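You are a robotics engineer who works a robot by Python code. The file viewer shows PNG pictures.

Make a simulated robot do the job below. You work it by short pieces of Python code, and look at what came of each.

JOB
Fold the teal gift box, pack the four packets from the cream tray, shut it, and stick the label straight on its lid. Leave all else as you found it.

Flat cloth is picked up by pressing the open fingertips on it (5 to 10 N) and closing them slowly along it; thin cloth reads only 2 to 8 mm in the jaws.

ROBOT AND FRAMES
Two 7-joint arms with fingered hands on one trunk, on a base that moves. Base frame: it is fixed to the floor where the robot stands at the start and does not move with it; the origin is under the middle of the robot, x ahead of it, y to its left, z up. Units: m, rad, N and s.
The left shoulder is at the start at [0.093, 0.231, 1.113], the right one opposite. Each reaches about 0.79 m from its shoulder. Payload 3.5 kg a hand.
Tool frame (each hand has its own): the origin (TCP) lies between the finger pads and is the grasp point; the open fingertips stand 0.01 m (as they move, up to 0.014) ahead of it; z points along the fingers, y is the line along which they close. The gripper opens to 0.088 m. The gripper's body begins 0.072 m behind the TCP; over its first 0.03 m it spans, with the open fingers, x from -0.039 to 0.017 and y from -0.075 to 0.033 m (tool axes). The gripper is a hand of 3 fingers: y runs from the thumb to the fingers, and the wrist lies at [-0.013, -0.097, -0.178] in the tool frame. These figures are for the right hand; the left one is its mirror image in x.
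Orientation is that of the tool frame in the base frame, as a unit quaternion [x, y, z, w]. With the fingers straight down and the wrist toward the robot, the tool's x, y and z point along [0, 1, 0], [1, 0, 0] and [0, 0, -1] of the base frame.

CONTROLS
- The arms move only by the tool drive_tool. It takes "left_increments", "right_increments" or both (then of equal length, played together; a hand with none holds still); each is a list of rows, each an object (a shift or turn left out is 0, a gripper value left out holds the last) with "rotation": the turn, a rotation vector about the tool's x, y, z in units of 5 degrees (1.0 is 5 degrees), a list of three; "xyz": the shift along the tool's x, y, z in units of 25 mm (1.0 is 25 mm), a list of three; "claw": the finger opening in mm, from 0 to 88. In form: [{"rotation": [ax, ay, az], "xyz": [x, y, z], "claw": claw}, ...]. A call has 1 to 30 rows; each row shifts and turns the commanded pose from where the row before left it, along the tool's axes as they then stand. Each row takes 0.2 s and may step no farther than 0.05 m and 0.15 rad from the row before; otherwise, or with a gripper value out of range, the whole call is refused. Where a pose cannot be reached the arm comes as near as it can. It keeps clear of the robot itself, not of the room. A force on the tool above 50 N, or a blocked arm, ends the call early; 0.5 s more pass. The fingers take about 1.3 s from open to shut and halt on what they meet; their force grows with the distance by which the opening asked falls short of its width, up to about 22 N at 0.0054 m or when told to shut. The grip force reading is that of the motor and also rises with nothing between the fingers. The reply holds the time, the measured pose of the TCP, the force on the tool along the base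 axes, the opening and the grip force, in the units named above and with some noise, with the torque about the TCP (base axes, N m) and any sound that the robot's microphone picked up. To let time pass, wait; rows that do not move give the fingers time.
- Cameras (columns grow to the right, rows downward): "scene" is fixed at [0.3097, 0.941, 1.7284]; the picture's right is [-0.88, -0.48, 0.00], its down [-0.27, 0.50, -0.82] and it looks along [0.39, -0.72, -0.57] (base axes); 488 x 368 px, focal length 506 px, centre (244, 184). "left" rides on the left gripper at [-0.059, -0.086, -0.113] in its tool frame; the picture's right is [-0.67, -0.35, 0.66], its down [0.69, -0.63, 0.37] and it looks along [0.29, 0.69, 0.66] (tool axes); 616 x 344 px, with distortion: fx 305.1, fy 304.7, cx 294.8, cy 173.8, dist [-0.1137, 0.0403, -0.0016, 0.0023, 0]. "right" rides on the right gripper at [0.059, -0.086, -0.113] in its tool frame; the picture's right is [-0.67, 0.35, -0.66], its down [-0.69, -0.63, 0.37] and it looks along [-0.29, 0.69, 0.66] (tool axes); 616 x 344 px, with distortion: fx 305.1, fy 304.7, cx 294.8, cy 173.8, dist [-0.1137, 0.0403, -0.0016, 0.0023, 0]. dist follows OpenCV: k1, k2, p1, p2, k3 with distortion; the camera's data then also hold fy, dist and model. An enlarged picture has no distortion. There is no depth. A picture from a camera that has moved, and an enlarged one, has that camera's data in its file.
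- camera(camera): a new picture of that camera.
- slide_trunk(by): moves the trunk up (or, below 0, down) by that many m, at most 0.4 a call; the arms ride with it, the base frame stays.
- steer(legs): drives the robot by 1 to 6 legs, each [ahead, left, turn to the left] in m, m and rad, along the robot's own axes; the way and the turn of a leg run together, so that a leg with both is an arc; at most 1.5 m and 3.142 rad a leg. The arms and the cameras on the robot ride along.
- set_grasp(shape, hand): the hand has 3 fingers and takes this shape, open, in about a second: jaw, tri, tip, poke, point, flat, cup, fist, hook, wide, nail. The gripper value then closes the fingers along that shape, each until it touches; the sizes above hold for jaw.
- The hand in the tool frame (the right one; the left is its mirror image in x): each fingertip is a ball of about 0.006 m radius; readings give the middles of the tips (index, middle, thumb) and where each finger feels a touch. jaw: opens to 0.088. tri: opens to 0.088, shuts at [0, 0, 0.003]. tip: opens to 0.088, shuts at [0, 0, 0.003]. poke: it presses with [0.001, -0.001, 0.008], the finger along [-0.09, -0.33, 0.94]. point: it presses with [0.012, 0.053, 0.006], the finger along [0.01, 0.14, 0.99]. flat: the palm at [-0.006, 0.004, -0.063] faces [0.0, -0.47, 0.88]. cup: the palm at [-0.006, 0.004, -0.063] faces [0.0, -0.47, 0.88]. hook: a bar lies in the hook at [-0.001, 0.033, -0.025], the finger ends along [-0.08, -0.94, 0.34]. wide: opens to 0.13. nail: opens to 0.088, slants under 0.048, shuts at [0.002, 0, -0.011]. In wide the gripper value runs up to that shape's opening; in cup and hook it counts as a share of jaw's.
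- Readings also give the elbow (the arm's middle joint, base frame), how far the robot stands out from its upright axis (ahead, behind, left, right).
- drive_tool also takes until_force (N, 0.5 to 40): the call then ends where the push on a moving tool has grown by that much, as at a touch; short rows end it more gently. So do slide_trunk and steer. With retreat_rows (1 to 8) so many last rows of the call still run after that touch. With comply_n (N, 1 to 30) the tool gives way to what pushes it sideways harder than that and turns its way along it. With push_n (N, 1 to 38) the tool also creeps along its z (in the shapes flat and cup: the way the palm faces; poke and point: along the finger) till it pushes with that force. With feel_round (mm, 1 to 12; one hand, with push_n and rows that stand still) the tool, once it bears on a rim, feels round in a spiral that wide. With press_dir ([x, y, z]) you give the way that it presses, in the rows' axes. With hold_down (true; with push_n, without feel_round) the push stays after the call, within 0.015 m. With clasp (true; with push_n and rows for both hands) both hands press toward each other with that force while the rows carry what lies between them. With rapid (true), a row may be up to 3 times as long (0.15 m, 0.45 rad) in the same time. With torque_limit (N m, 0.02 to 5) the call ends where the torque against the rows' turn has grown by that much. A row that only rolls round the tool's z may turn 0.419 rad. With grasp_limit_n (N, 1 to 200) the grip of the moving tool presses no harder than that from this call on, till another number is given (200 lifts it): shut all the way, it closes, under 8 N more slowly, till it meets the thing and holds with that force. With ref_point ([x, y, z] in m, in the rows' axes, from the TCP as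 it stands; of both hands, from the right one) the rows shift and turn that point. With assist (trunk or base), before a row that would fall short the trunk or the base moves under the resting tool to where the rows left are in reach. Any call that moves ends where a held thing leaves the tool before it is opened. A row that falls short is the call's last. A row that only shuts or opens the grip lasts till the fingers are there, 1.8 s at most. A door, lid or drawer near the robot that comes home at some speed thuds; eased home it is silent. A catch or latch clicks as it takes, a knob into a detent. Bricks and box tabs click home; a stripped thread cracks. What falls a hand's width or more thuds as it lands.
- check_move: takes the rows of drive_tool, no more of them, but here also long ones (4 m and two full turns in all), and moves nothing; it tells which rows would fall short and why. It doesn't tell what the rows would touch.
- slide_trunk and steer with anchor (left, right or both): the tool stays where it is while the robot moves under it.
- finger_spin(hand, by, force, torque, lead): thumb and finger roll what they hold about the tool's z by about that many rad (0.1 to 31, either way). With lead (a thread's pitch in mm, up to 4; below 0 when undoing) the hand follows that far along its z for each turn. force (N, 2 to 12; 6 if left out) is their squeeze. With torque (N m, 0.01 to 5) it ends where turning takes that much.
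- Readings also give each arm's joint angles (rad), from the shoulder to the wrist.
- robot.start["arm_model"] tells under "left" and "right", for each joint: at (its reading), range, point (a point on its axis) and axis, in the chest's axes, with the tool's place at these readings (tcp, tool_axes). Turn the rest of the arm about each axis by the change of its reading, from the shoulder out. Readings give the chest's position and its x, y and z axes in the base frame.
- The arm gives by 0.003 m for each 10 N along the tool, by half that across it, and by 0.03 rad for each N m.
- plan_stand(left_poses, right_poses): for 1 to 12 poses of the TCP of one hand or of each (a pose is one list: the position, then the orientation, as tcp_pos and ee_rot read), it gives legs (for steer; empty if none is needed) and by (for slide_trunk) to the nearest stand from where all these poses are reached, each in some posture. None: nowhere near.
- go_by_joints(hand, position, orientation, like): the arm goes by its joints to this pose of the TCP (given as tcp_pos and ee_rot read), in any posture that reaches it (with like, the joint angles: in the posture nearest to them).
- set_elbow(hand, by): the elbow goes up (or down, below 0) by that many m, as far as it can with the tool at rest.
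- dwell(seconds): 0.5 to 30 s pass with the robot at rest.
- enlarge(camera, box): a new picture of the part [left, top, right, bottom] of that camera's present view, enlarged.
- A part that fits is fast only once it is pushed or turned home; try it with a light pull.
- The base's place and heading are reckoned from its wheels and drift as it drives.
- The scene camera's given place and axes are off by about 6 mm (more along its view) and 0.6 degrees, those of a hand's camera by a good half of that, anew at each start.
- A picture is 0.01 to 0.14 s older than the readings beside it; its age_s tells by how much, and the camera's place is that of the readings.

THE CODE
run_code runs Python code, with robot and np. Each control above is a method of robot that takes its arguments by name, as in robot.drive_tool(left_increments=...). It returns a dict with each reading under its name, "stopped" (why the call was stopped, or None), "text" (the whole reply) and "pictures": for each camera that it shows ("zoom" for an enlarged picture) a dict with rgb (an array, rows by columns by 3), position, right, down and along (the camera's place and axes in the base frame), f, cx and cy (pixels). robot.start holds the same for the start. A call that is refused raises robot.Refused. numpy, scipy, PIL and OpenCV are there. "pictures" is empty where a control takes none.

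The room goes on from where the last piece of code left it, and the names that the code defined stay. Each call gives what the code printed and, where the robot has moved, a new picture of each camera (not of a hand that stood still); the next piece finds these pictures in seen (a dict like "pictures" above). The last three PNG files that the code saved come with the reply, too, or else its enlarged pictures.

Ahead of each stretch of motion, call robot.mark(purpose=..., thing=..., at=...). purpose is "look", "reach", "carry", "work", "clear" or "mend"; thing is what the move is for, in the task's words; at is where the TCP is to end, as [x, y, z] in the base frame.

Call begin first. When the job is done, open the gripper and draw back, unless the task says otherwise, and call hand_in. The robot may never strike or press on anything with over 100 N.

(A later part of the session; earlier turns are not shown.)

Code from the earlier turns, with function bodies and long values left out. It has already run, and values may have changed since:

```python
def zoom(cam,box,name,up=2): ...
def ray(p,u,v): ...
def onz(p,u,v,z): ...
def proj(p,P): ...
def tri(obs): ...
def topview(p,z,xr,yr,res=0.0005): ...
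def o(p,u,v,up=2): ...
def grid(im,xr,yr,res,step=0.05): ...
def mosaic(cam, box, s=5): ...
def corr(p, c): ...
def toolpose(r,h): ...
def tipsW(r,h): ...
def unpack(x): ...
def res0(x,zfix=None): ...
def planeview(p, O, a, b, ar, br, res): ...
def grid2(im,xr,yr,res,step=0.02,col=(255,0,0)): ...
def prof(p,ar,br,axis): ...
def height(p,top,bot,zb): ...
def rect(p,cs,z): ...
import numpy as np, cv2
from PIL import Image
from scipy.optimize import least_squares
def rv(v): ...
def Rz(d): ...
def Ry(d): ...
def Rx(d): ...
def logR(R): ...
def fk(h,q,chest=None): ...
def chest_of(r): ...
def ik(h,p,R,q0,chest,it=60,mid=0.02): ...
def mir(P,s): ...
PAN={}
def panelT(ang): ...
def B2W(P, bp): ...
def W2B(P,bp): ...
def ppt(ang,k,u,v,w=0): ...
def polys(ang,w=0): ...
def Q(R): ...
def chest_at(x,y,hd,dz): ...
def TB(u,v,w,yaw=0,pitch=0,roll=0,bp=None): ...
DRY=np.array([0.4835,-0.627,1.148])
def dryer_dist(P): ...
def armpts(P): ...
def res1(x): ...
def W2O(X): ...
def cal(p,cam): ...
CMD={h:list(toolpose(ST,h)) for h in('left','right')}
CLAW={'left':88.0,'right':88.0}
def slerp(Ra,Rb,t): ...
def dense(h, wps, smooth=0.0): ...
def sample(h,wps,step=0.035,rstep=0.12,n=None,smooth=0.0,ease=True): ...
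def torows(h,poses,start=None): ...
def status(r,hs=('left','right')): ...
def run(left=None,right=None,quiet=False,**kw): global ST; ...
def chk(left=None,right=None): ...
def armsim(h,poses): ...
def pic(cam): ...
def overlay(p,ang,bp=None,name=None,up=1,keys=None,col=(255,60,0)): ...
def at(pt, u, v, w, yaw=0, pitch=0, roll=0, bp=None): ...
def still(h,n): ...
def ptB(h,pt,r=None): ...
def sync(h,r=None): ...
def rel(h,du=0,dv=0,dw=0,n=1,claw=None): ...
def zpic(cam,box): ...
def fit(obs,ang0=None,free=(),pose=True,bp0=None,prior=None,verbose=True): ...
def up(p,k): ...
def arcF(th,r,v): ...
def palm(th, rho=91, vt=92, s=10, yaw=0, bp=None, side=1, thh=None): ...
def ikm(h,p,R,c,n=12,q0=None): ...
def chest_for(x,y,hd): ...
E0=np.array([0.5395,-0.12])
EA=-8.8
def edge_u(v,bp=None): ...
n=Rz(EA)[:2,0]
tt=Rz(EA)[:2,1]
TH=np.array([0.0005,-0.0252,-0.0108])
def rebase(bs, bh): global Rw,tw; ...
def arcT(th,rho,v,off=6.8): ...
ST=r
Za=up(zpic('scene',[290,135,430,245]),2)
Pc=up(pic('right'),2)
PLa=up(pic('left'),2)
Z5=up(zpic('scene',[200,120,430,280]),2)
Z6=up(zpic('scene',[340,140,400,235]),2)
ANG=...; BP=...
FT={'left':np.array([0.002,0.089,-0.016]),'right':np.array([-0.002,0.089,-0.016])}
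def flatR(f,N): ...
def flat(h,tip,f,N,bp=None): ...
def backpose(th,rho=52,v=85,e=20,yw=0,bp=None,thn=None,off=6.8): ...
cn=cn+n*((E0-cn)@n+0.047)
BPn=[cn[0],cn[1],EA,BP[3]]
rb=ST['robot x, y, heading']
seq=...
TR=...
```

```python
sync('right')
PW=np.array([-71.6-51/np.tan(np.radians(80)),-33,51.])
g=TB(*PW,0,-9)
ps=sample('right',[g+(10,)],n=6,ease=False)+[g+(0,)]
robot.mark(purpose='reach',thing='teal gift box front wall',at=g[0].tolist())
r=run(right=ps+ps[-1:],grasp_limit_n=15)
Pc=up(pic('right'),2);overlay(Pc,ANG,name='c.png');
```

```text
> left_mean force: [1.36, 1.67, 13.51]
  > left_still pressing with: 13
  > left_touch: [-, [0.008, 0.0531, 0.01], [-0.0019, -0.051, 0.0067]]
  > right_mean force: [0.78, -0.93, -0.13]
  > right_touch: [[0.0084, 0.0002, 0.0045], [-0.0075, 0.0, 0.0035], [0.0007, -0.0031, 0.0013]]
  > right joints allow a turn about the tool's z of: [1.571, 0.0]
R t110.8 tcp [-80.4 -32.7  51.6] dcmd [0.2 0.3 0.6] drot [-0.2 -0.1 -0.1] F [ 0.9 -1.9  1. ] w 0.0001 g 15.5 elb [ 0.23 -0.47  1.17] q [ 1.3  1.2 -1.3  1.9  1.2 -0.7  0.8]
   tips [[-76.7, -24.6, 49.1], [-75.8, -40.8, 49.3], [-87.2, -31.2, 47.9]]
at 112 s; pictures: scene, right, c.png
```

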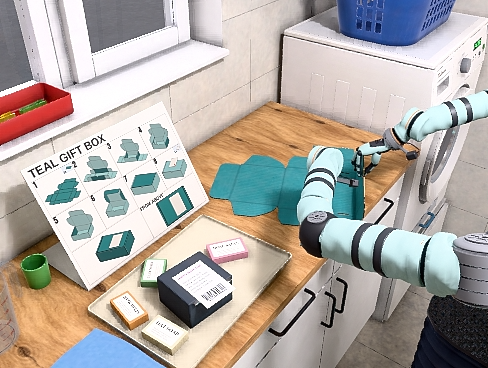

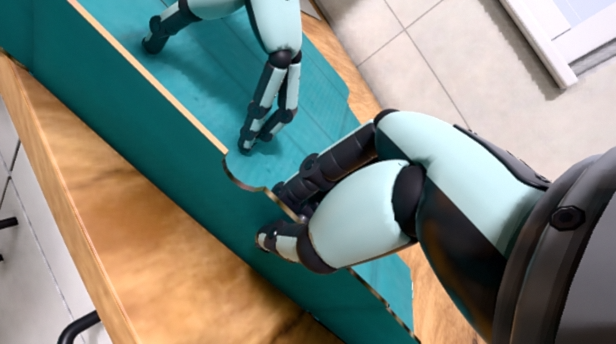

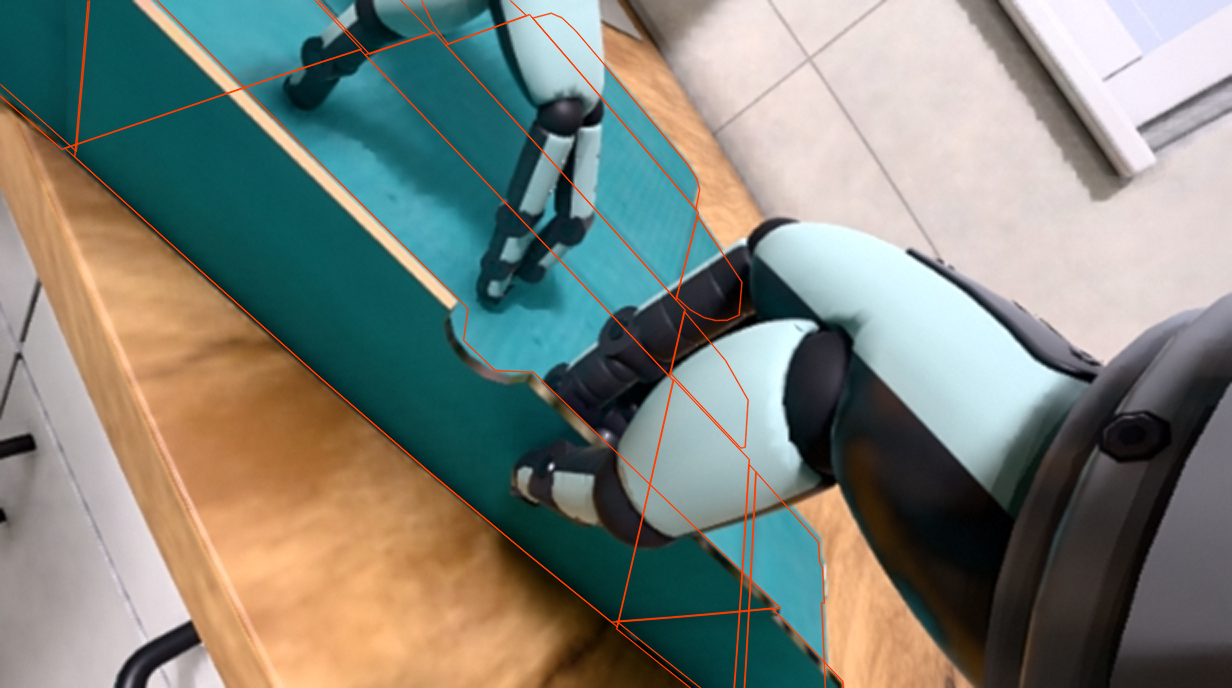

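```python
lib3=r'''
def _seg(a,b,r1,r2=None,n=None):
    a=np.array(a,float);b=np.array(b,float);r2=r1 if r2 is None else r2
    n=n or max(2,int(np.linalg.norm(b-a)/4)+1)
    return [(a+(b-a)*t,r1+(r2-r1)*t) for t in np.linspace(0,1,n)]
def _fing(mcp,tip,L1=41,L2=33):
    mcp=np.array(mcp,float);tip=np.array(tip,float);d=tip-mcp;D=np.linalg.norm(d);e=d/D
    if D>=L1+L2: pip=mcp+e*L1*D/(L1+L2)
    else:
        a=(L1*L1-L2*L2+D*D)/(2*D);o=np.array([0,e[2],-e[1]]);o/=np.linalg.norm(o);pip=mcp+e*a+o*np.sqrt(max(L1*L1-a*a,0))
    return _seg(mcp,pip,7.5,7)+_seg(pip,tip,7,6)
SHAPE={'left':'jaw','right':'jaw'}
FLATTIPS=[(5,89,-16),(-9,89,-16),(35,10,-55)]
def handmodel(h,shape,claw):
    S={}
    if shape=='jaw':
        y=6+claw/2;ti=[(5,y,2.5),(-9,y,3),(0,-y-.5,2)]
    elif shape=='nail':
        y=6+claw/2;z=-11 if claw<42 else 2;ti=[(1,y,z),(-8,-3.5,-39),(0,-y-1,z)]
    elif shape=='flat': ti=FLATTIPS
    S['index']=_fing((7,25,-62),ti[0])
    S['middle']=_fing((-13,25,-64),ti[1],44,35) if shape!='nail' else _seg((-13,25,-64),(-10,22,-28),7)+_seg((-10,22,-28),(-8,-1,-28),7)+_seg((-8,-1,-28),ti[1],6)
    cmc=np.array((2,-25,-78.));t=np.array(ti[2],float)
    if shape=='nail' and claw<42:
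        ip=t+[0,-18,-7];m=np.array((1,ip[1]+2,-46.))
    elif shape=='flat': m=cmc+(t-cmc)*0.45;ip=cmc+(t-cmc)*0.77
    else:
        m=np.array((1,-37+(50+t[1])*0.25,-45.));ip=m+(t-m)*0.58
    S['thumb']=_seg(m,ip,8,6.5)+_seg(ip,t,6.5,6);S['thenar']=_seg(cmc+(m-cmc)*0.2,cmc+(m-cmc)*0.7,13)
    S['palm']=sum([_seg((x,17,-70),(x-3,-38,-100),11,13) for x in(-12,-2,8)],[])
    c=np.array([-13,-55,-122.]);e1=np.array([1,0,0]);e2=np.array([0,.8,-.6])
    S['flange']=[(c+24*(np.cos(a)*e1+np.sin(a)*e2),13) for a in np.linspace(0,6.28,14)]
    S['wrist']=_seg((-13,-76,-150),(-13,-97,-178),34,46,4)
    S['cam']=[(np.array([64,-97,-124.]),21)]+_seg((20,-75,-130),(60,-95,-125),8)
    out={}
    for k,v in S.items():
        P=np.array([a for a,b in v])/1000;r=np.array([b for a,b in v])
        if h=='left': P=P*[-1,1,1]
        out[k]=(P,r)
    return out
def _polydist(P2,V):
    V=np.array(V,float);A=V;B=np.roll(V,-1,0);d=B-A
    t=np.clip(((P2[:,None]-A)*d).sum(2)/(d*d).sum(1),0,1);D=np.linalg.norm(P2[:,None]-A-t[...,None]*d,axis=2).min(1)
    x,y=P2[:,0:1],P2[:,1:2]
    with np.errstate(all='ignore'):
        ins=(((A[:,1]>y)!=(B[:,1]>y))&(x<(B[:,0]-A[:,0])*(y-A[:,1])/(B[:,1]-A[:,1])+A[:,0])).sum(1)%2==1
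    return np.where(ins,0,D)
def handW(h,w,shape=None):
    M=handmodel(h,shape or SHAPE[h],w[2] if len(w)>2 and w[2] is not None else CLAW[h])
    return {k:(w[0]+P@w[1].T,r) for k,(P,r) in M.items()}
OBST={}
def boxdist(W,c,R,hs):
    d=np.abs((W-c)@R)-hs;return np.linalg.norm(np.maximum(d,0),axis=1)+np.minimum(d.max(1),0)
def clear(h,w,ang=None,bp=None,shape=None,other=None,skip=()):
    bp=bp or BP;H=handW(h,w,shape);out={}
    T=panelT(ang) if ang is not None else {}
    for k,(W,r) in H.items():
        B=W2B(W,bp)
        for pn,(R,t) in T.items():
            if pn in skip: continue
            L=(B-t)@R;out[k,pn]=(np.hypot(_polydist(L[:,:2],PAN[pn][3]),L[:,2])-r-0.8).min()
        for on,(c,R,hs) in OBST.items():
            if on not in skip: out[k,on]=(boxdist(W,c,R,hs)*1000-r).min()
        if other is not None:
            for k2,(W2,r2) in other.items():
                out[k,'other.'+k2]=(np.linalg.norm(W[:,None]-W2[None],axis=2)*1000-r[:,None]-r2[None]).min()
    return out
def scan(h,ps,ang=None,bp=None,shape=None,other=None,thr=8,skip=()):
    worst={}
    for i,w in enumerate(ps):
        g=lambda a:(a(i) if callable(a) else a)
        for k,d in clear(h,w,g(ang),g(bp),shape,g(other),skip).items():
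            if d<thr and (k not in worst or d<worst[k][0]): worst[k]=(d,i)
    print(h,'near:',', '.join('%s-%s %.0f@%d'%(a,b,d,i) for (a,b),(d,i) in sorted(worst.items(),key=lambda x:x[1][0])) or 'none')
def armclear(out):
    m={}
    for i,(q,e,P) in enumerate(out):
        A=armpts(P)
        for on,(c,R,hs) in OBST.items():
            d=boxdist(A,c,R,hs).min()*1000-55
            if on not in m or d<m[on][0]: m[on]=(round(d),i)
    print('  arm clearance',{k:v for k,v in m.items() if v[0]<60})
'''
open('lib3.py','w').write(lib3);exec(lib3)
def ob(x,y,z0,z1,yaw,hx,hy): return (np.array([x,y,(z0+z1)/2]),Rz(yaw),np.array([hx,hy,(z1-z0)/2]))
cc=E0+n*0.3+tt*0.4
OBST.update(counter=ob(cc[0],cc[1],0.84,0.8798,EA,0.3,0.9),tray=ob(0.808,0.257,0.88,0.895,-7,0.145,0.205),disp=ob(0.760,0.309,0.88,0.959,-18,0.055,0.059),label=ob(0.733,0.318,0.955,0.96,-18,0.059,0.039),pink=ob(0.774,0.148,0.88,0.902,46,0.045,0.028),oat=ob(0.762,0.423,0.88,0.903,-5,0.041,0.026),orange=ob(0.867,0.407,0.88,0.905,-22,0.043,0.022),green=ob(0.886,0.291,0.88,0.903,-62,0.037,0.025))
dc=DRY[:2]+Rz(-9.5)[:2,:2]@[0.28,-0.3];OBST['dryer']=ob(dc[0],dc[1],0,1.15,-9.5,0.31,0.3)
OBST['card']=(np.array([1.015,0.182,1.02]),Rz(-9.7)@Ry(24),np.array([0.004,0.21,0.15]))
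sync('left')
Lpre=flat('left',(118,200,50),Rz(10)@[0,-np.cos(np.radians(33)),-np.sin(np.radians(33))],[-np.sin(np.radians(25)),0,np.cos(np.radians(25))],BPn)
up1=(CMD['left'][0]+[0,0,0.05],CMD['left'][1])
mid=(0.5*(up1[0]+Lpre[0])+[0,0,0.02],slerp(up1[1],Lpre[1],0.35))
pl=sample('left',[up1,mid,Lpre],smooth=0.03,rstep=0.135)
def bpmix(a,b,t):
    ca=B2W([70,0,0],a);cb=B2W([70,0,0],b);y=a[2]+(b[2]-a[2])*t;c=ca+(cb-ca)*t-Rz(y)@[0.07,0,0];return [c[0],c[1],y,a[3]]
N=len(pl);ts=np.clip((np.arange(N)-2)/(N-4),0,1);ts=ts*ts*(3-2*ts)
bps=[bpmix(BP,BPn,t) for t in ts]
pr=[TB(PW[0],PW[1],PW[2]+1.0*min(1,i/3),0,-9,bp=b)+(0,) for i,b in enumerate(bps)]
chk(pl,pr);armclear(armsim('left',pl));armsim('right',pr)
scan('left',pl,ANG,lambda i:bps[i],other=lambda i:handW('right',pr[i]),thr=20)
scan('left',[Lpre],ANG,BPn,shape='flat',thr=30)
```

```text
21 rows; every row is in reach
left fingertips at the last pose, as now bent (base frame): [[0.707, -0.035, 0.968], [0.695, -0.032, 0.962], [0.68, 0.015, 1.045]]
right fingertips at the last pose, as now bent (base frame): [[0.492, -0.23, 0.931], [0.49, -0.245, 0.931], [0.481, -0.233, 0.931]]
left max err 0.000 end q [ 0.9  0.7 -0.5  1.2  2.6 -1.4  1.7] elbow [0.49 0.34 1.01] dryer 0.568
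  arm clearance {'disp': (15, 20), 'label': (22, 20)}
right max err 0.000 end q [ 1.1  1.2 -1.1  2.4  1.  -1.6  1.9] elbow [ 0.21 -0.47  1.12] dryer 0.265
left near: none
left near: none
at 114 s; pictures: scene
```

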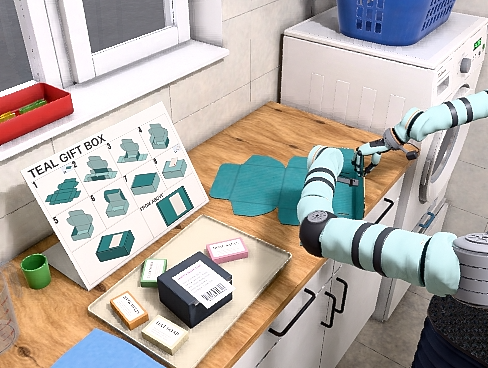

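```python
def fdir(e,yw): return Rz(yw)@np.array([0,-np.cos(np.radians(e)),-np.sin(np.radians(e))])
def Nn(t): return np.array([-np.sin(np.radians(t)),0,np.cos(np.radians(t))])
Lpre=flat('left',(116,197,62),fdir(29,20),Nn(25),BPn)
mid=(0.5*(up1[0]+Lpre[0])+[0,0,0.02],slerp(up1[1],Lpre[1],0.35))
pl=sample('left',[up1,mid,Lpre],smooth=0.03,rstep=0.135)
N=len(pl);ts=np.clip((np.arange(N)-2)/(N-4),0,1);ts=ts*ts*(3-2*ts)
bps=[bpmix(BP,BPn,t) for t in ts]
pr=[TB(PW[0],PW[1],PW[2]+1.0*min(1,i/3),0,-9,bp=b)+(0,) for i,b in enumerate(bps)]
ins=[flat('left',(116,185,16),fdir(29,20),Nn(25),BPn),flat('left',(120,88,12),fdir(28,15),Nn(25),BPn)]
chk(pl+ins,pr);o_=armsim('left',pl+ins);armclear(o_);print([x[0].round(1) for x in o_[-3:]],[x[2][3].round(2) for x in o_[-3:]])
scan('left',pl,ANG,lambda i:bps[i],other=lambda i:handW('right',pr[i]),thr=20)
scan('left',[Lpre]+ins,None,BPn,shape='flat',thr=30)
```

```text
24 rows; every row is in reach
left fingertips at the last pose, as now bent (base frame): [[0.692, -0.142, 0.927], [0.679, -0.142, 0.921], [0.661, -0.089, 1.0]]
right fingertips at the last pose, as now bent (base frame): [[0.491, -0.233, 0.93], [0.49, -0.245, 0.932], [0.481, -0.234, 0.931]]
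left max err 0.000 end q [ 0.9  0.4 -0.5  1.1  2.4 -1.1  1.5] elbow [0.47 0.27 0.97] dryer 0.568
  arm clearance {'counter': (23, 23), 'tray': (8, 23), 'disp': (17, 22), 'label': (26, 21), 'pink': (20, 23)}
[array([ 0.7,  0.8, -0.4,  1.4,  2.5, -1. ,  1.7]), array([ 0.7,  0.7, -0.4,  1.3,  2.5, -1.1,  1.6]), array([ 0.9,  0.4, -0.5,  1.1,  2.4, -1.1,  1.5])] [array([0.46, 0.37, 0.99]), array([0.45, 0.35, 0.97]), array([0.47, 0.27, 0.97])]
left near: none
left near: middle-counter 4@2, index-counter 10@2, wrist-tray 17@2, flange-tray 26@1, palm-counter 29@2, wrist-pink 29@2, palm-tray 30@1
at 116 s; pictures: scene
```

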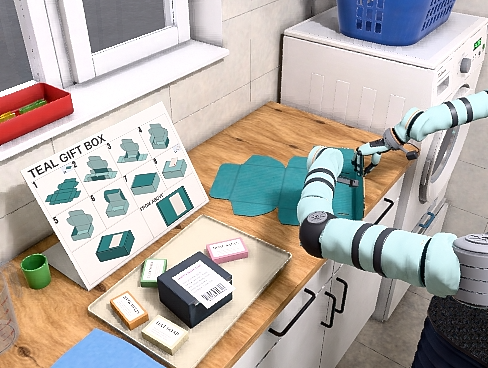

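```python
Lpre=flat('left',(116,200,72),fdir(32,20),Nn(25),BPn)
mid=(0.5*(up1[0]+Lpre[0])+[0,0,0.02],slerp(up1[1],Lpre[1],0.35))
pl=sample('left',[up1,mid,Lpre],smooth=0.03,rstep=0.135,n=N)
robot.mark(purpose='carry',thing='teal gift box: draw its front over the counter edge',at=pr[-1][0].tolist())
BP=BPn
r=run(pl,pr)
robot.mark(purpose='reach',thing='teal gift box back wall',at=Lpre[0].tolist())
r=robot.set_grasp(shape='flat',hand='left');ST=r;SHAPE['left']='flat';status(r);print(r['left_fingertips'])
Z5=up(zpic('scene',[220,120,450,280]),2);overlay(Z5,ANG,name='a.png');PLa=up(pic('left'),2);overlay(PLa,ANG,name='b.png');Pc=up(pic('right'),2);overlay(Pc,ANG,name='c.png');
```

```text
> right_touch: [[0.0037, 0.0007, 0.0022], [-0.0097, 0.0029, 0.0031], [0.001, -0.0014, 0.0019]]
  > left joints allow a turn about the tool's z of: [2.618, -0.873]
  > right joints allow a turn about the tool's z of: [0.698, -0.873]
L t122.5 tcp [ 79.9 219.  146.3] dcmd [ 0.1 -4.1 -5.4] drot [ 1.3  0.1 -0.3] F [-0.2  0.2 -0.6] w 0.0817 g 0.0 elb [0.48 0.38 1.02] q [ 0.8  0.9 -0.6  1.5  2.5 -1.   1.7]
   tips [[103.6, 197.1, 108.9], [91.5, 195.1, 102.0], [60.2, 238.8, 188.5]]
R t122.5 tcp [-80.4 -33.2  53.3] dcmd [ 0.2 -0.2  1.3] drot [ 0.  -0.1 -0.1] F [-0.5 -0.1 -1. ] w 0.0002 g 15.3 elb [ 0.22 -0.48  1.14] q [ 1.2  1.2 -1.3  2.4  1.  -1.5  1.9]
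   tips [[-76.2, -29.7, 51.0], [-74.1, -42.2, 51.1], [-85.4, -33.1, 50.4]]
  > right_touch: [[0.0043, -0.0008, 0.0027], [-0.0097, 0.0017, 0.0026], [0.0012, -0.0022, 0.0015]]
L t123.8 tcp [ 79.8 219.1 146.6] dcmd [-0.  -4.  -5.1] drot [ 1.1  0.1 -0.3] F [ 0.  -0.3  0.5] w 0.0002 g 0.0 elb [0.48 0.38 1.02] q [ 0.8  0.9 -0.6  1.5  2.5 -1.   1.7]
   tips [[120.3, 201.8, 81.4], [108.5, 195.9, 66.1], [139.4, 237.3, 114.2]]
R t123.8 tcp [-80.4 -33.3  53.3] dcmd [ 0.2 -0.3  1.3] drot [ 0.  -0.1 -0.1] F [ 0.   0.  -0.5] w 0.0002 g 14.9 elb [ 0.22 -0.48  1.14] q [ 1.2  1.2 -1.3  2.4  1.  -1.5  1.9]
   tips [[-76.2, -29.8, 51.0], [-74.1, -42.3, 51.1], [-85.4, -33.2, 50.4]]
[[-0.0089, 0.0767, -0.0149], [0.0084, 0.087, -0.0137], [-0.0412, 0.0428, -0.0374]]
at 124 s; pictures: scene, right, left, a.png, b.png, c.png
```

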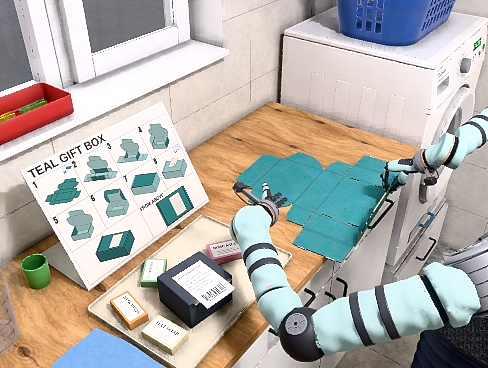

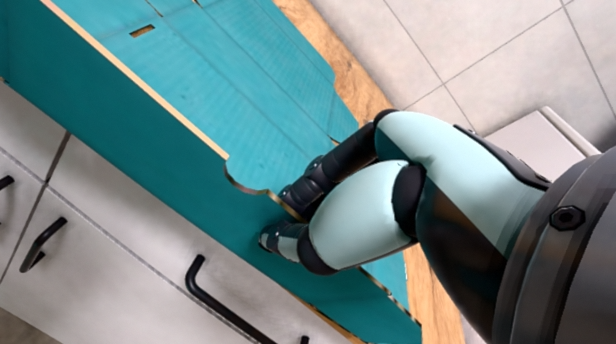

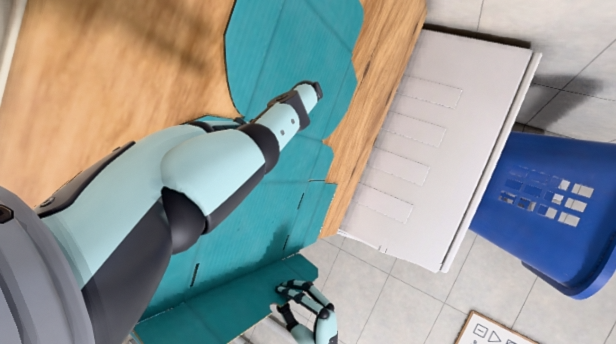

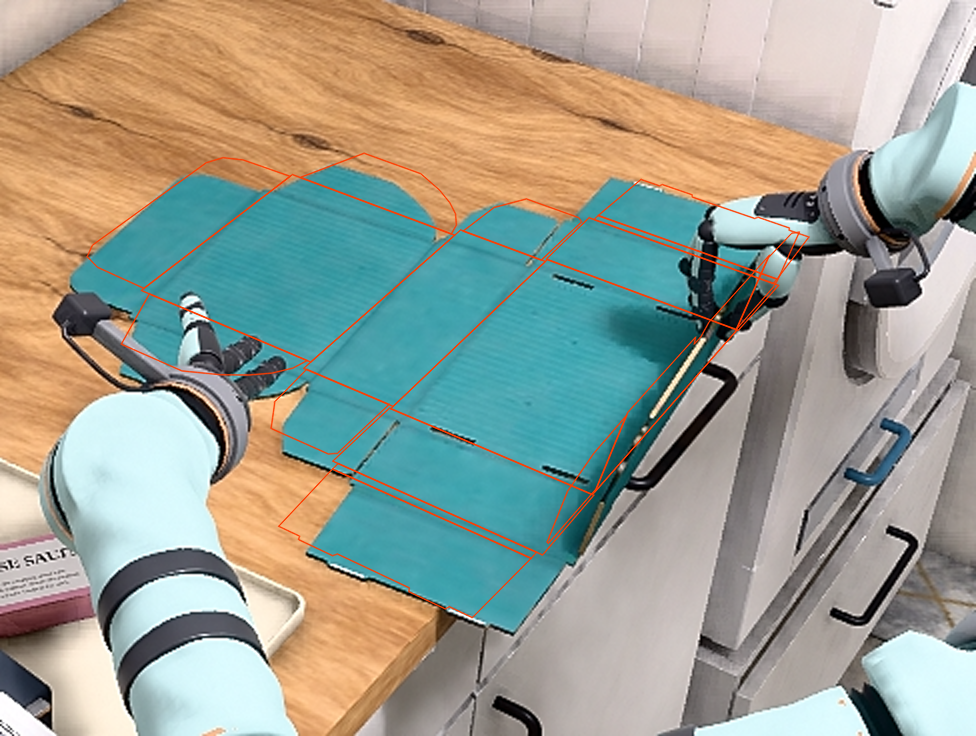

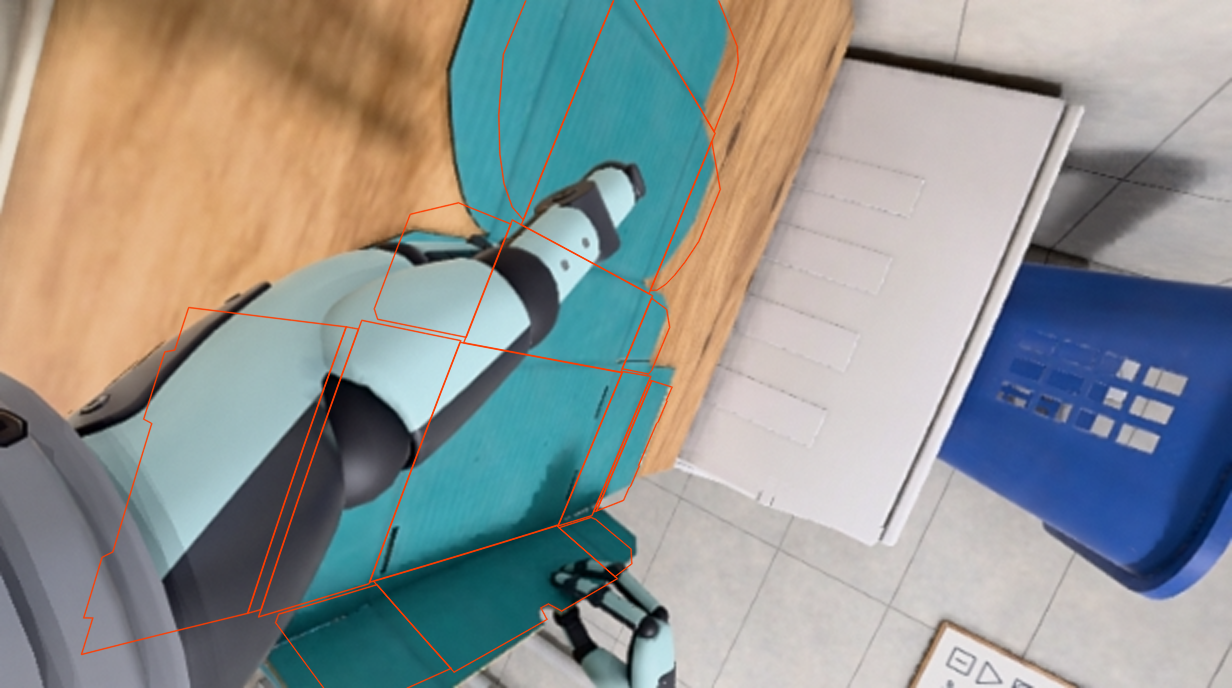

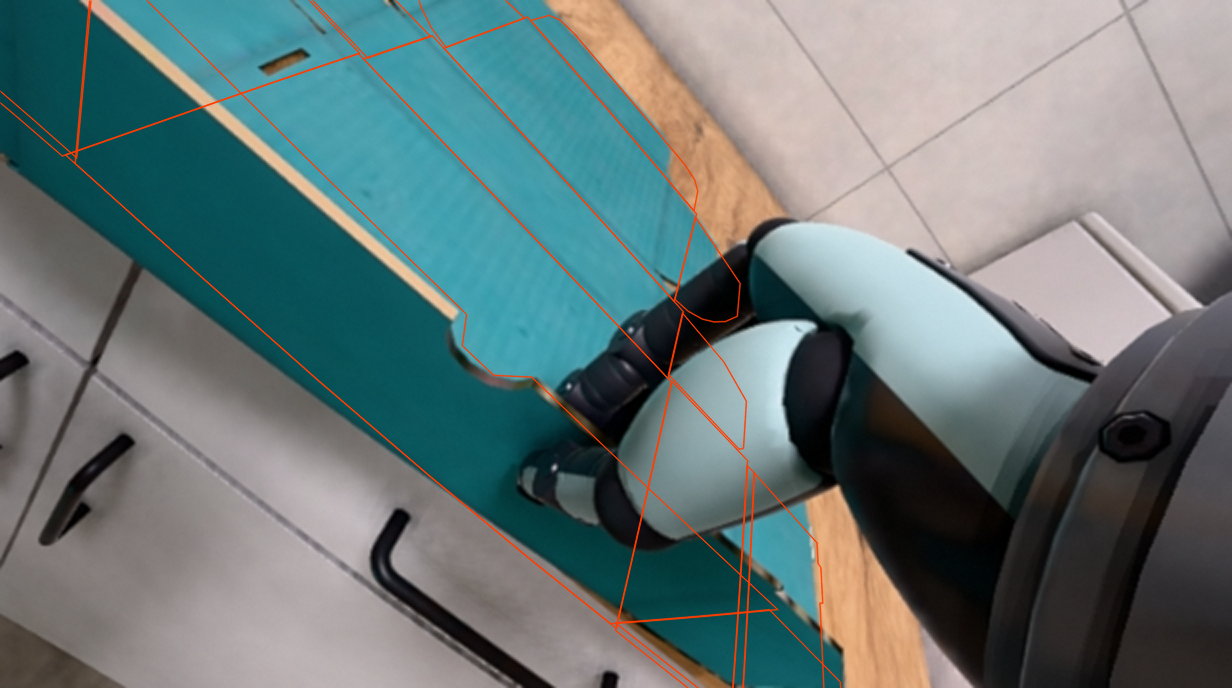

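```python
BP,ANG=fit([(Z5,'base',(66,250,.8),307,552),(Z5,'base',(-66,250,.8),512,631),(Z5,'base',(66,-250,.8),611,178),(Z5,'base',(38,102.3,.8),453,436),(Z5,'base',(-38,102.3,.8),566,474),(Z5,'base',(38,-102.3,.8),573,281),(Z5,'base',(253,-157,.8),330,165),(Z5,'base',(122,173,.8),283,452),(Z5,'F',(-140,106,0),651,418),(Z5,'F',(-140,10,0),702,340),(Pc,'F',(-140,10,0),455,312)],{'F':80},free=('F',),prior=300)
print([round(edge_u(v),1) for v in(250,100,0,-106,-250)]);sync('left');sync('right');print(W2B(CMD['right'][0],BP))
FT['left']=np.array([0.0084,0.087,-0.0137]);FT['right']=FT['left']*[-1,1,1]
FLATTIPS=[(8.9,76.7,-14.9),(-8.4,87,-13.7),(41.2,42.8,-37.4)]
def tipat(th,rho,v,off=6.8):
    t=np.radians(th);return np.array([71.6,v,0])+rho*np.array([np.cos(t),0,np.sin(t)])-off*Nn(th)
KEY=[(15,31,20,12),(35,27,17,22),(55,23,12,38),(75,20,5,58),(95,19,0,78),(118,20,-3,98),(138,22,-5,115)]
def bkey(th): 
    K=np.array(KEY);return [np.interp(th,K[:,0],K[:,i]) for i in(1,2,3)]
for th in(15,25,35,45,55,65,75,95,118,138):
    e,yw,tn=bkey(th);w=flat('left',tipat(th,47,88),fdir(e,yw),Nn(tn),BPn)
    a={'F':80,'B':th,'lid':min(0,110-th)};T=panelT(a);R,t=T['lid']
    tp=W2B(w[0]+np.array(FLATTIPS)/1000*[-1,1,1]@w[1].T,BPn)
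    c_=clear('left',w,a,BPn)
    print(th,'thumb in lid frame',((tp[2]-t)@R).round(0),'index in B',((tp[0]-T['B'][1])@T['B'][0]).round(0),{k[0]+'-'+k[1]:round(v) for k,v in c_.items() if v<8})
```

```text
pose [ 0.5696 -0.209  -3.5797  0.8806] d [-2.6  6.9  5.2] ang {'F': 80.2} res [-0.8  0.4  0.8  2.1 -0.8 -0.2 -0.8  0.3 -0.8  1.7 -0.7  0.9  1.8 -0.6 -0.3  0.  -1.5  0.4  0.1 -1.2  1.5  3.4]
[np.float64(-20.7), np.float64(-34.4), np.float64(-43.5), np.float64(-53.2), np.float64(-66.3)]
[-79.9757 -32.6194  53.2554]
15 thumb in lid frame [159. 139.  19.] index in B [135.  97.   1.] {'index-B': -6, 'index-lid': -1, 'index-eBL': -7, 'index-wL': 2, 'middle-B': -7, 'middle-eBL': -5, 'middle-counter': 0}
25 thumb in lid frame [165. 137.  14.] index in B [136.  97.  -1.] {'index-B': -6, 'index-lid': -2, 'index-eBL': -7, 'index-wL': 0, 'middle-B': -7, 'middle-eBL': -6, 'thumb-wL': 8}
35 thumb in lid frame [169. 135.   8.] index in B [137.  96.  -3.] {'index-B': -4, 'index-lid': -3, 'index-eBL': -7, 'index-wL': 0, 'middle-B': -7, 'middle-eBL': -6, 'thumb-wL': 1}
45 thumb in lid frame [173. 131.   3.] index in B [137.  94.  -4.] {'index-B': -3, 'index-lid': -2, 'index-eBL': -6, 'index-wL': 0, 'middle-B': -6, 'middle-eBL': -7, 'thumb-wL': -4}
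55 thumb in lid frame [176. 128.  -2.] index in B [138.  93.  -5.] {'index-B': -2, 'index-lid': -1, 'index-eBL': -1, 'index-wL': 1, 'middle-B': -4, 'middle-eBL': -8, 'thumb-wL': -6, 'palm-eBL': 4}
65 thumb in lid frame [179. 125.  -7.] index in B [138.  92.  -6.] {'index-B': -1, 'index-lid': -1, 'index-eBL': 2, 'index-wL': 1, 'middle-B': -3, 'middle-eBL': -8, 'thumb-wL': -6, 'palm-eBL': 2}
75 thumb in lid frame [180. 122. -13.] index in B [138.  92.  -7.] {'index-B': 0, 'index-lid': 0, 'index-eBL': 5, 'index-wL': 2, 'middle-B': -1, 'middle-eBL': -1, 'thumb-wL': 0, 'palm-eBL': 6}
95 thumb in lid frame [180. 120. -22.] index in B [138.  91.  -8.] {'index-B': 1, 'index-lid': 2, 'index-wL': 4, 'middle-B': 0, 'middle-eBL': 3}
118 thumb in lid frame [181. 119. -28.] index in B [138.  92. -11.] {'index-B': 4, 'index-lid': 4, 'index-wL': 6, 'middle-B': 0, 'middle-eBL': 6}
138 thumb in lid frame [188. 119. -22.] index in B [137.  92. -13.] {'index-B': 6, 'index-lid': 6, 'index-wL': 7, 'middle-B': 0, 'middle-eBL': 7}
at 124 s; pictures: none, as the robot has not moved
```

```python
def tipped(a,yaw=-4.5,pit=1.0):
    d=np.array([-80.6+47,53.3+0.8]);c_,s_=np.cos(np.radians(a)),np.sin(np.radians(a))
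    return TB(-47+d[0]*c_-d[1]*s_,-33,-0.8+d[0]*s_+d[1]*c_,yaw,-9-a*pit,bp=BPn)+(0,)
pr=[tipped(0,-2),tipped(0,-4.5),tipped(2),tipped(6),tipped(10),tipped(14),tipped(16)]
chk(right=pr);armsim('right',pr)
KEY=[(12,31,20,-8),(35,27,17,8),(55,23,12,28),(75,20,5,52),(95,19,0,75),(118,20,-3,98),(138,22,-5,115)]
sw=[]
for th in(15,25,35,45,55,65,75,95,118,138):
    e,yw,tn=bkey(th);w=flat('left',tipat(th,41,90),fdir(e,yw),Nn(tn),BPn);sw.append(w)
    a={'F':80,'B':th,'lid':min(0,110-th)};T=panelT(a);R,t=T['lid']
    tp=W2B(w[0]+np.array(FLATTIPS)/1000*[-1,1,1]@w[1].T,BPn)
    c_=clear('left',w,a,BPn)
    print(th,'thumb in lid frame',((tp[2]-t)@R).round(0),'index in B',((tp[0]-T['B'][1])@T['B'][0]).round(0),{k[0]+'-'+k[1]:round(v) for k,v in c_.items() if v<8})
o_=armsim('left',sw);armclear(o_);print([(x[0].round(1),x[2][3].round(2)) for x in o_[::3]]);chk(left=sw)
```

```text
7 rows; every row is in reach
right fingertips at the last pose, as now bent (base frame): [[0.479, -0.231, 0.922], [0.477, -0.244, 0.922], [0.469, -0.233, 0.918]]
right max err 0.000 end q [ 0.9  1.1 -1.2  2.5  0.5 -1.7  2.1] elbow [ 0.19 -0.47  1.07] dryer 0.301
15 thumb in lid frame [148. 150.   5.] index in B [128. 103.  -4.] {'index-B': -3, 'index-lid': 7, 'index-eBL': -7, 'index-counter': 2, 'middle-B': -7, 'middle-eBL': -6, 'middle-counter': -1, 'thumb-eBL': 6}
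25 thumb in lid frame [153. 147.   2.] index in B [129. 102.  -5.] {'index-B': -2, 'index-lid': 6, 'index-eBL': -7, 'middle-B': -7, 'middle-eBL': -7, 'middle-counter': 6}
35 thumb in lid frame [158. 144.  -3.] index in B [130. 100.  -7.] {'index-B': 0, 'index-lid': 6, 'index-eBL': -7, 'middle-B': -7, 'middle-eBL': -7, 'thumb-wL': 6}
45 thumb in lid frame [163. 139.  -6.] index in B [131.  98.  -7.] {'index-B': 0, 'index-lid': 5, 'index-eBL': -7, 'index-wL': 7, 'middle-B': -6, 'middle-eBL': -7, 'thumb-wL': 1, 'palm-eBL': 5}
55 thumb in lid frame [167. 134. -10.] index in B [132.  97.  -8.] {'index-B': 1, 'index-lid': 5, 'index-eBL': -6, 'index-wL': 7, 'middle-B': -5, 'middle-eBL': -7, 'thumb-wL': 1, 'palm-eBL': 2}
65 thumb in lid frame [171. 129. -14.] index in B [132.  95.  -8.] {'index-B': 1, 'index-lid': 5, 'index-eBL': 1, 'index-wL': 7, 'middle-B': -3, 'middle-eBL': -8, 'thumb-wL': 2, 'palm-eBL': -3}
75 thumb in lid frame [173. 126. -17.] index in B [132.  94.  -8.] {'index-B': 2, 'index-lid': 5, 'index-eBL': 5, 'index-wL': 7, 'middle-B': -1, 'middle-eBL': -2, 'thumb-wL': 6, 'palm-eBL': 0}
95 thumb in lid frame [173. 122. -24.] index in B [132.  93.  -9.] {'index-B': 2, 'index-lid': 5, 'index-eBL': 8, 'index-wL': 8, 'middle-B': 0, 'middle-eBL': 3}
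118 thumb in lid frame [175. 121. -29.] index in B [132.  94. -11.] {'index-B': 4, 'index-lid': 7, 'middle-B': 0, 'middle-eBL': 5}
138 thumb in lid frame [182. 121. -25.] index in B [131.  94. -13.] {'index-B': 6, 'middle-B': 0, 'middle-eBL': 6}
left max err 0.000 end q [ 1.1  0.3 -0.4  0.9  2.4 -2.1  0.6] elbow [0.5  0.22 1.01] dryer 0.721
  arm clearance {'counter': (20, 2), 'tray': (5, 3), 'pink': (10, 5)}
[(array([ 0.8,  0.6, -0.8,  1.4,  2.3, -0.4,  2. ]), array([0.48, 0.32, 0.98])), (array([ 0.8,  0.5, -0.5,  1.2,  2.4, -1. ,  1.6]), array([0.46, 0.29, 0.96])), (array([ 1. ,  0.4, -0.4,  0.9,  2.6, -1.7,  1.2]), array([0.49, 0.24, 0.99])), (array([ 1.1,  0.3, -0.4,  0.9,  2.4, -2.1,  0.6]), array([0.5 , 0.22, 1.01]))]
10 rows; every row is in reach
left fingertips at the last pose, as now bent (base frame): [[0.622, -0.128, 0.931], [0.631, -0.134, 0.913], [0.62, -0.1, 0.975]]
at 124 s; pictures: scene
```

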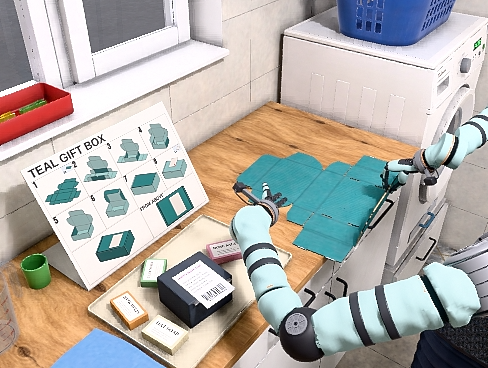

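```python
robot.mark(purpose='work',thing='teal gift box: tip it to lift the back wall off the counter',at=pr[-1][0].tolist())
BP=list(BPn)
r=run(right=pr+pr[-1:])
Z5=up(zpic('scene',[220,120,450,280]),2);overlay(Z5,ANG,name='a.png');PLa=up(pic('left'),2);Image.fromarray(PLa['rgb']).save('b.png')
```

```text
> right_touch: [[0.0031, -0.0001, 0.0032], [-0.0114, 0.0023, 0.0031], [0.0009, -0.0022, 0.0018]]
  > right joints allow a turn about the tool's z of: [1.396, -1.745]
R t125.6 tcp [-94.4 -32.1  42.8] dcmd [-0.2  0.9  0.8] drot [-0.1 -0.1  0.1] F [-0.8 -1.1  3.1] w 0.0001 g 15.2 elb [ 0.21 -0.47  1.1 ] q [ 1.   1.2 -1.3  2.5  0.5 -1.8  2.2]
   tips [[-89.9, -28.4, 41.4], [-89.9, -42.4, 42.1], [-98.7, -33.5, 38.5]]
at 126 s; pictures: scene, right, a.png, b.png
```

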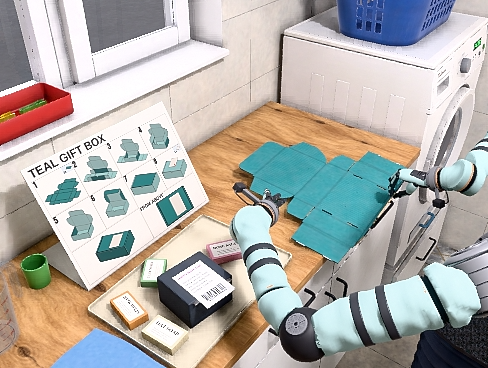

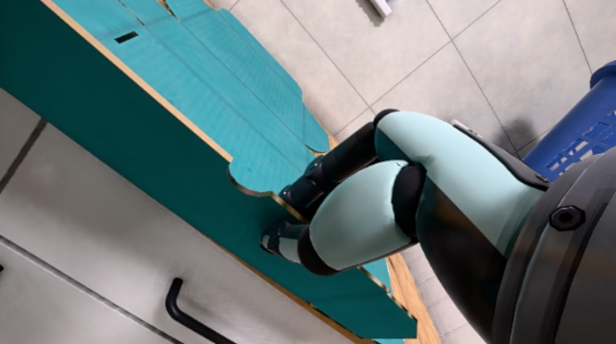

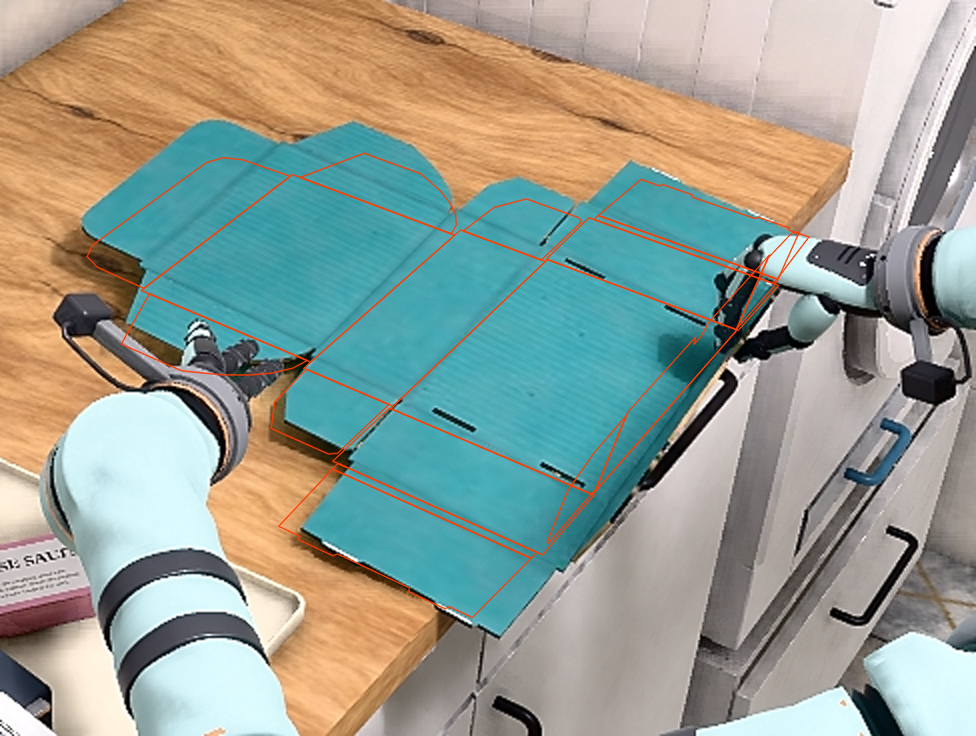

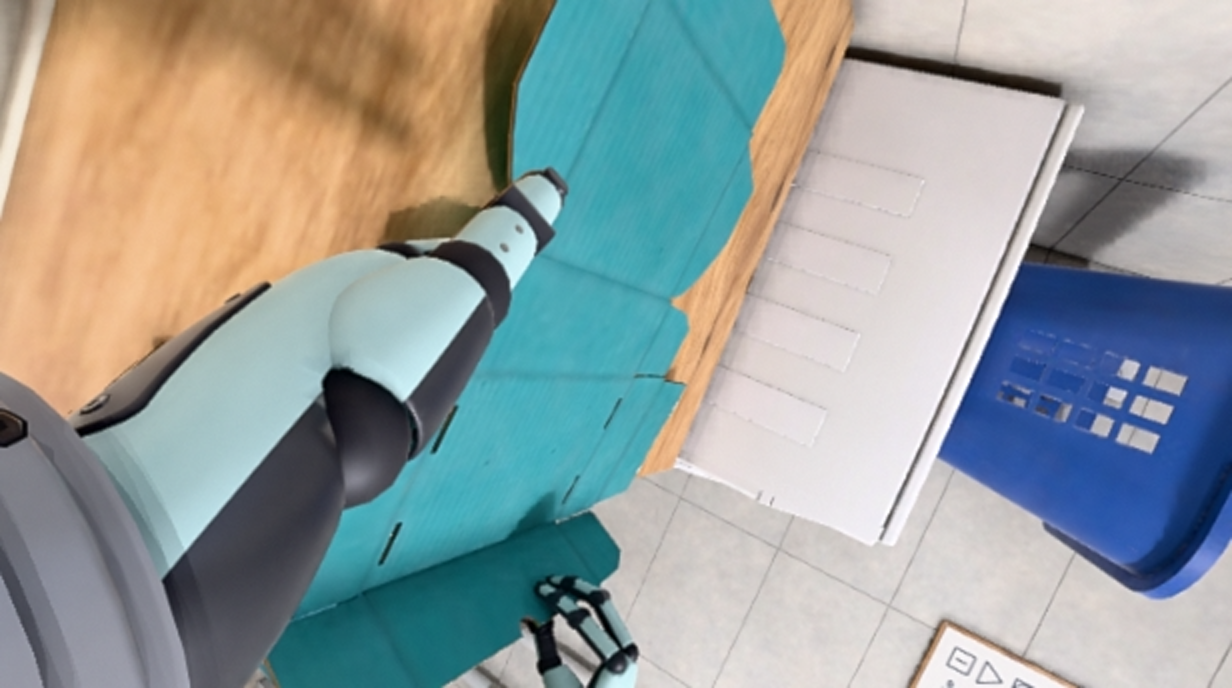

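```python
print(ST['left_fingertips'])
def fit6(obs,ang0,free,x0=None):
    def mk(x):
        a=dict(ang0)
        for j,k in enumerate(free): a[k]=ang0.get(k,0)+x[6+j]
        return (Rz(x[3])@Ry(-x[4])@Rx(x[5]),x[:3]),a
    def f(x):
        (R,t),a=mk(x);T=panelT(a);o=[]
        for p,k,pt,px,py in obs:
            X=B2W(R@(T[k][0]@np.array(pt,float)+T[k][1])+t,BP);d=(X-p['position'])@p['along']
            o+=list((proj(p,X)[0]-[px,py])*d/p['f']*1000)
        return np.r_[o,x/200]
    s=least_squares(f,np.zeros(6+len(free)));print(s.x.round(1),'res',s.fun[:2*len(obs)].round(1));return mk(s.x)
(Rt,tt_),a6=fit6([(Z5,'iL',(66,250,.8),302,530),(Z5,'iL',(-66,250,.8),500,635),(Z5,'iR',(66,-250,.8),631,162),(Z5,'base',(38,102.3,.8),454,419),(Z5,'base',(-38,102.3,.8),563,474),(Z5,'base',(38,-102.3,.8),585,269),(Z5,'base',(-38,-102.3,.8),685,315),(Z5,'lid',(253,-157,.8),354,122),(Z5,'lid',(280,-97,.8),277,142),(Z5,'B',(122,173,.8),286,420),(Z5,'B',(122,-173,.8),519,178),(PLa,'base',(-38,102.3,.8),390,544),(PLa,'base',(38,102.3,.8),444,429),(PLa,'base',(38,-102.3,.8),613,413),(PLa,'base',(-38,-102.3,.8),571,488),(PLa,'lid',(253,-157,.8),753,190)],{'F':80},('B','lid','oL','oR'))
for k,pt in[('eBL',(79,173,0)),('eBL',(122,173,0)),('B',(113,106,0)),('B',(113,90,0)),('base',(71.6,109,0)),('iL',(66,250,0)),('oL',(73,177,0)),('wL',(203,157,0)),('wL',(165,134,0)),('tuck',(342,0,0))]: print(k,pt,(Rt@ppt(a6,k,*pt)+tt_).round(0))
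```

```text
[[-0.0094, 0.077, -0.016], [0.0092, 0.0858, -0.0132], [-0.0342, 0.0488, -0.0403]]
[-4.8  2.7  5.   3.3  7.5 -0.3 -1.1 -0.8 -0.5  0.1] res [-0.2 -0.5  0.6  0.6 -1.7 -0.6  0.2  0.6 -0.1  0.  -0.9 -0.  -0.4  0.  -1.2 -0.1  3.8  0.6 -0.5 -0.  -0.6 -0.3  0.7 -0.3  0.8 -0.3 -0.6  0.3 -0.5  1.5  0.
  0.1]
eBL (79, 173, 0) [ 63. 180.  14.]
eBL (122, 173, 0) [106. 182.  19.]
B (113, 106, 0) [101. 115.  18.]
B (113, 90, 0) [102.  99.  19.]
base (71.6, 109, 0) [ 60. 116.  14.]
iL (66, 250, 0) [ 46. 256.  11.]
oL (73, 177, 0) [ 57. 184.  13.]
wL (203, 157, 0) [187. 171.  27.]
wL (165, 134, 0) [151. 146.  24.]
tuck (342, 0, 0) [335.  23.  42.]
at 126 s; pictures: none, as the robot has not moved
```

```python
FT['left']=np.array([0.0092,0.0858,-0.0132]);FT['right']=FT['left']*[-1,1,1]
FLATTIPS=[(9.4,77,-16),(-9.2,85.8,-13.2),(34.2,48.8,-40.3)]
KEY=[(12,32,22,-8),(35,31,19,8),(55,28,14,28),(75,25,7,52),(95,23,2,75),(118,23,-2,98),(138,25,-5,115)]
sync('left');sync('right')
A0=flat('left',(88,197,17),fdir(32,23),Nn(-5))
pl=sample('left',[A0],step=0.012)
pr=sample('right',[(CMD['right'][0]+Rz(EA)@[-0.001,0,-0.004],Rz(-1.5)@CMD['right'][1])],n=len(pl))
chk(pl,pr);o_=armsim('left',pl);armclear(o_);scan('left',pl,None,thr=30)
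robot.mark(purpose='reach',thing='teal gift box back wall',at=A0[0].tolist())
r=run(pl,pr)
Z5=up(zpic('scene',[220,120,450,280]),2);Image.fromarray(Z5['rgb']).save('a.png');PLa=up(pic('left'),2);Image.fromarray(PLa['rgb']).save('b.png')
```

```text
7 rows; every row is in reach
left fingertips at the last pose, as now bent (base frame): [[0.705, -0.023, 0.903], [0.69, -0.035, 0.898], [0.72, 0.018, 0.914]]
right fingertips at the last pose, as now bent (base frame): [[0.478, -0.231, 0.917], [0.476, -0.245, 0.918], [0.468, -0.233, 0.914]]
left max err 0.000 end q [ 0.6  0.9 -0.6  1.7  2.3 -0.4  2.1] elbow [0.44 0.41 0.99] dryer 0.828
  arm clearance {'counter': (39, 6), 'tray': (30, 6), 'disp': (31, 2), 'label': (33, 1)}
left near: middle-counter 12@6, index-counter 13@6, palm-tray 25@6, thumb-counter 27@6
  > right_touch: [[0.0046, 0.0, 0.003], [-0.0093, 0.0025, 0.0029], [0.0007, -0.003, 0.0014]]
  > left joints allow a turn about the tool's z of: [3.491, -1.047]
  > right joints allow a turn about the tool's z of: [1.396, -1.745]
L t127.5 tcp [ 87.7 232.6  95.8] dcmd [-0.6  0.7 -1.3] drot [-0.5  0.   0.1] F [-0.1 -0.5 -0.5] w 0.0002 g 0.1 elb [0.44 0.42 1.  ] q [ 0.7  0.9 -0.7  1.7  2.4 -0.4  2. ]
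   tips [[101.7, 211.5, 20.7], [87.6, 197.0, 16.1], [109.4, 254.4, 30.7]]
R t127.5 tcp [-97.2 -30.9  39.7] dcmd [-1.8  1.2  0.9] drot [-0.2 -0.   0. ] F [-1.4  0.2  2.7] w 0.0001 g 15.2 elb [ 0.21 -0.47  1.1 ] q [ 1.   1.1 -1.4  2.5  0.6 -1.8  2.3]
   tips [[-92.6, -26.4, 37.8], [-92.5, -39.1, 39.4], [-102.8, -31.3, 34.3]]
at 127 s; pictures: scene, right, left, a.png, b.png
```

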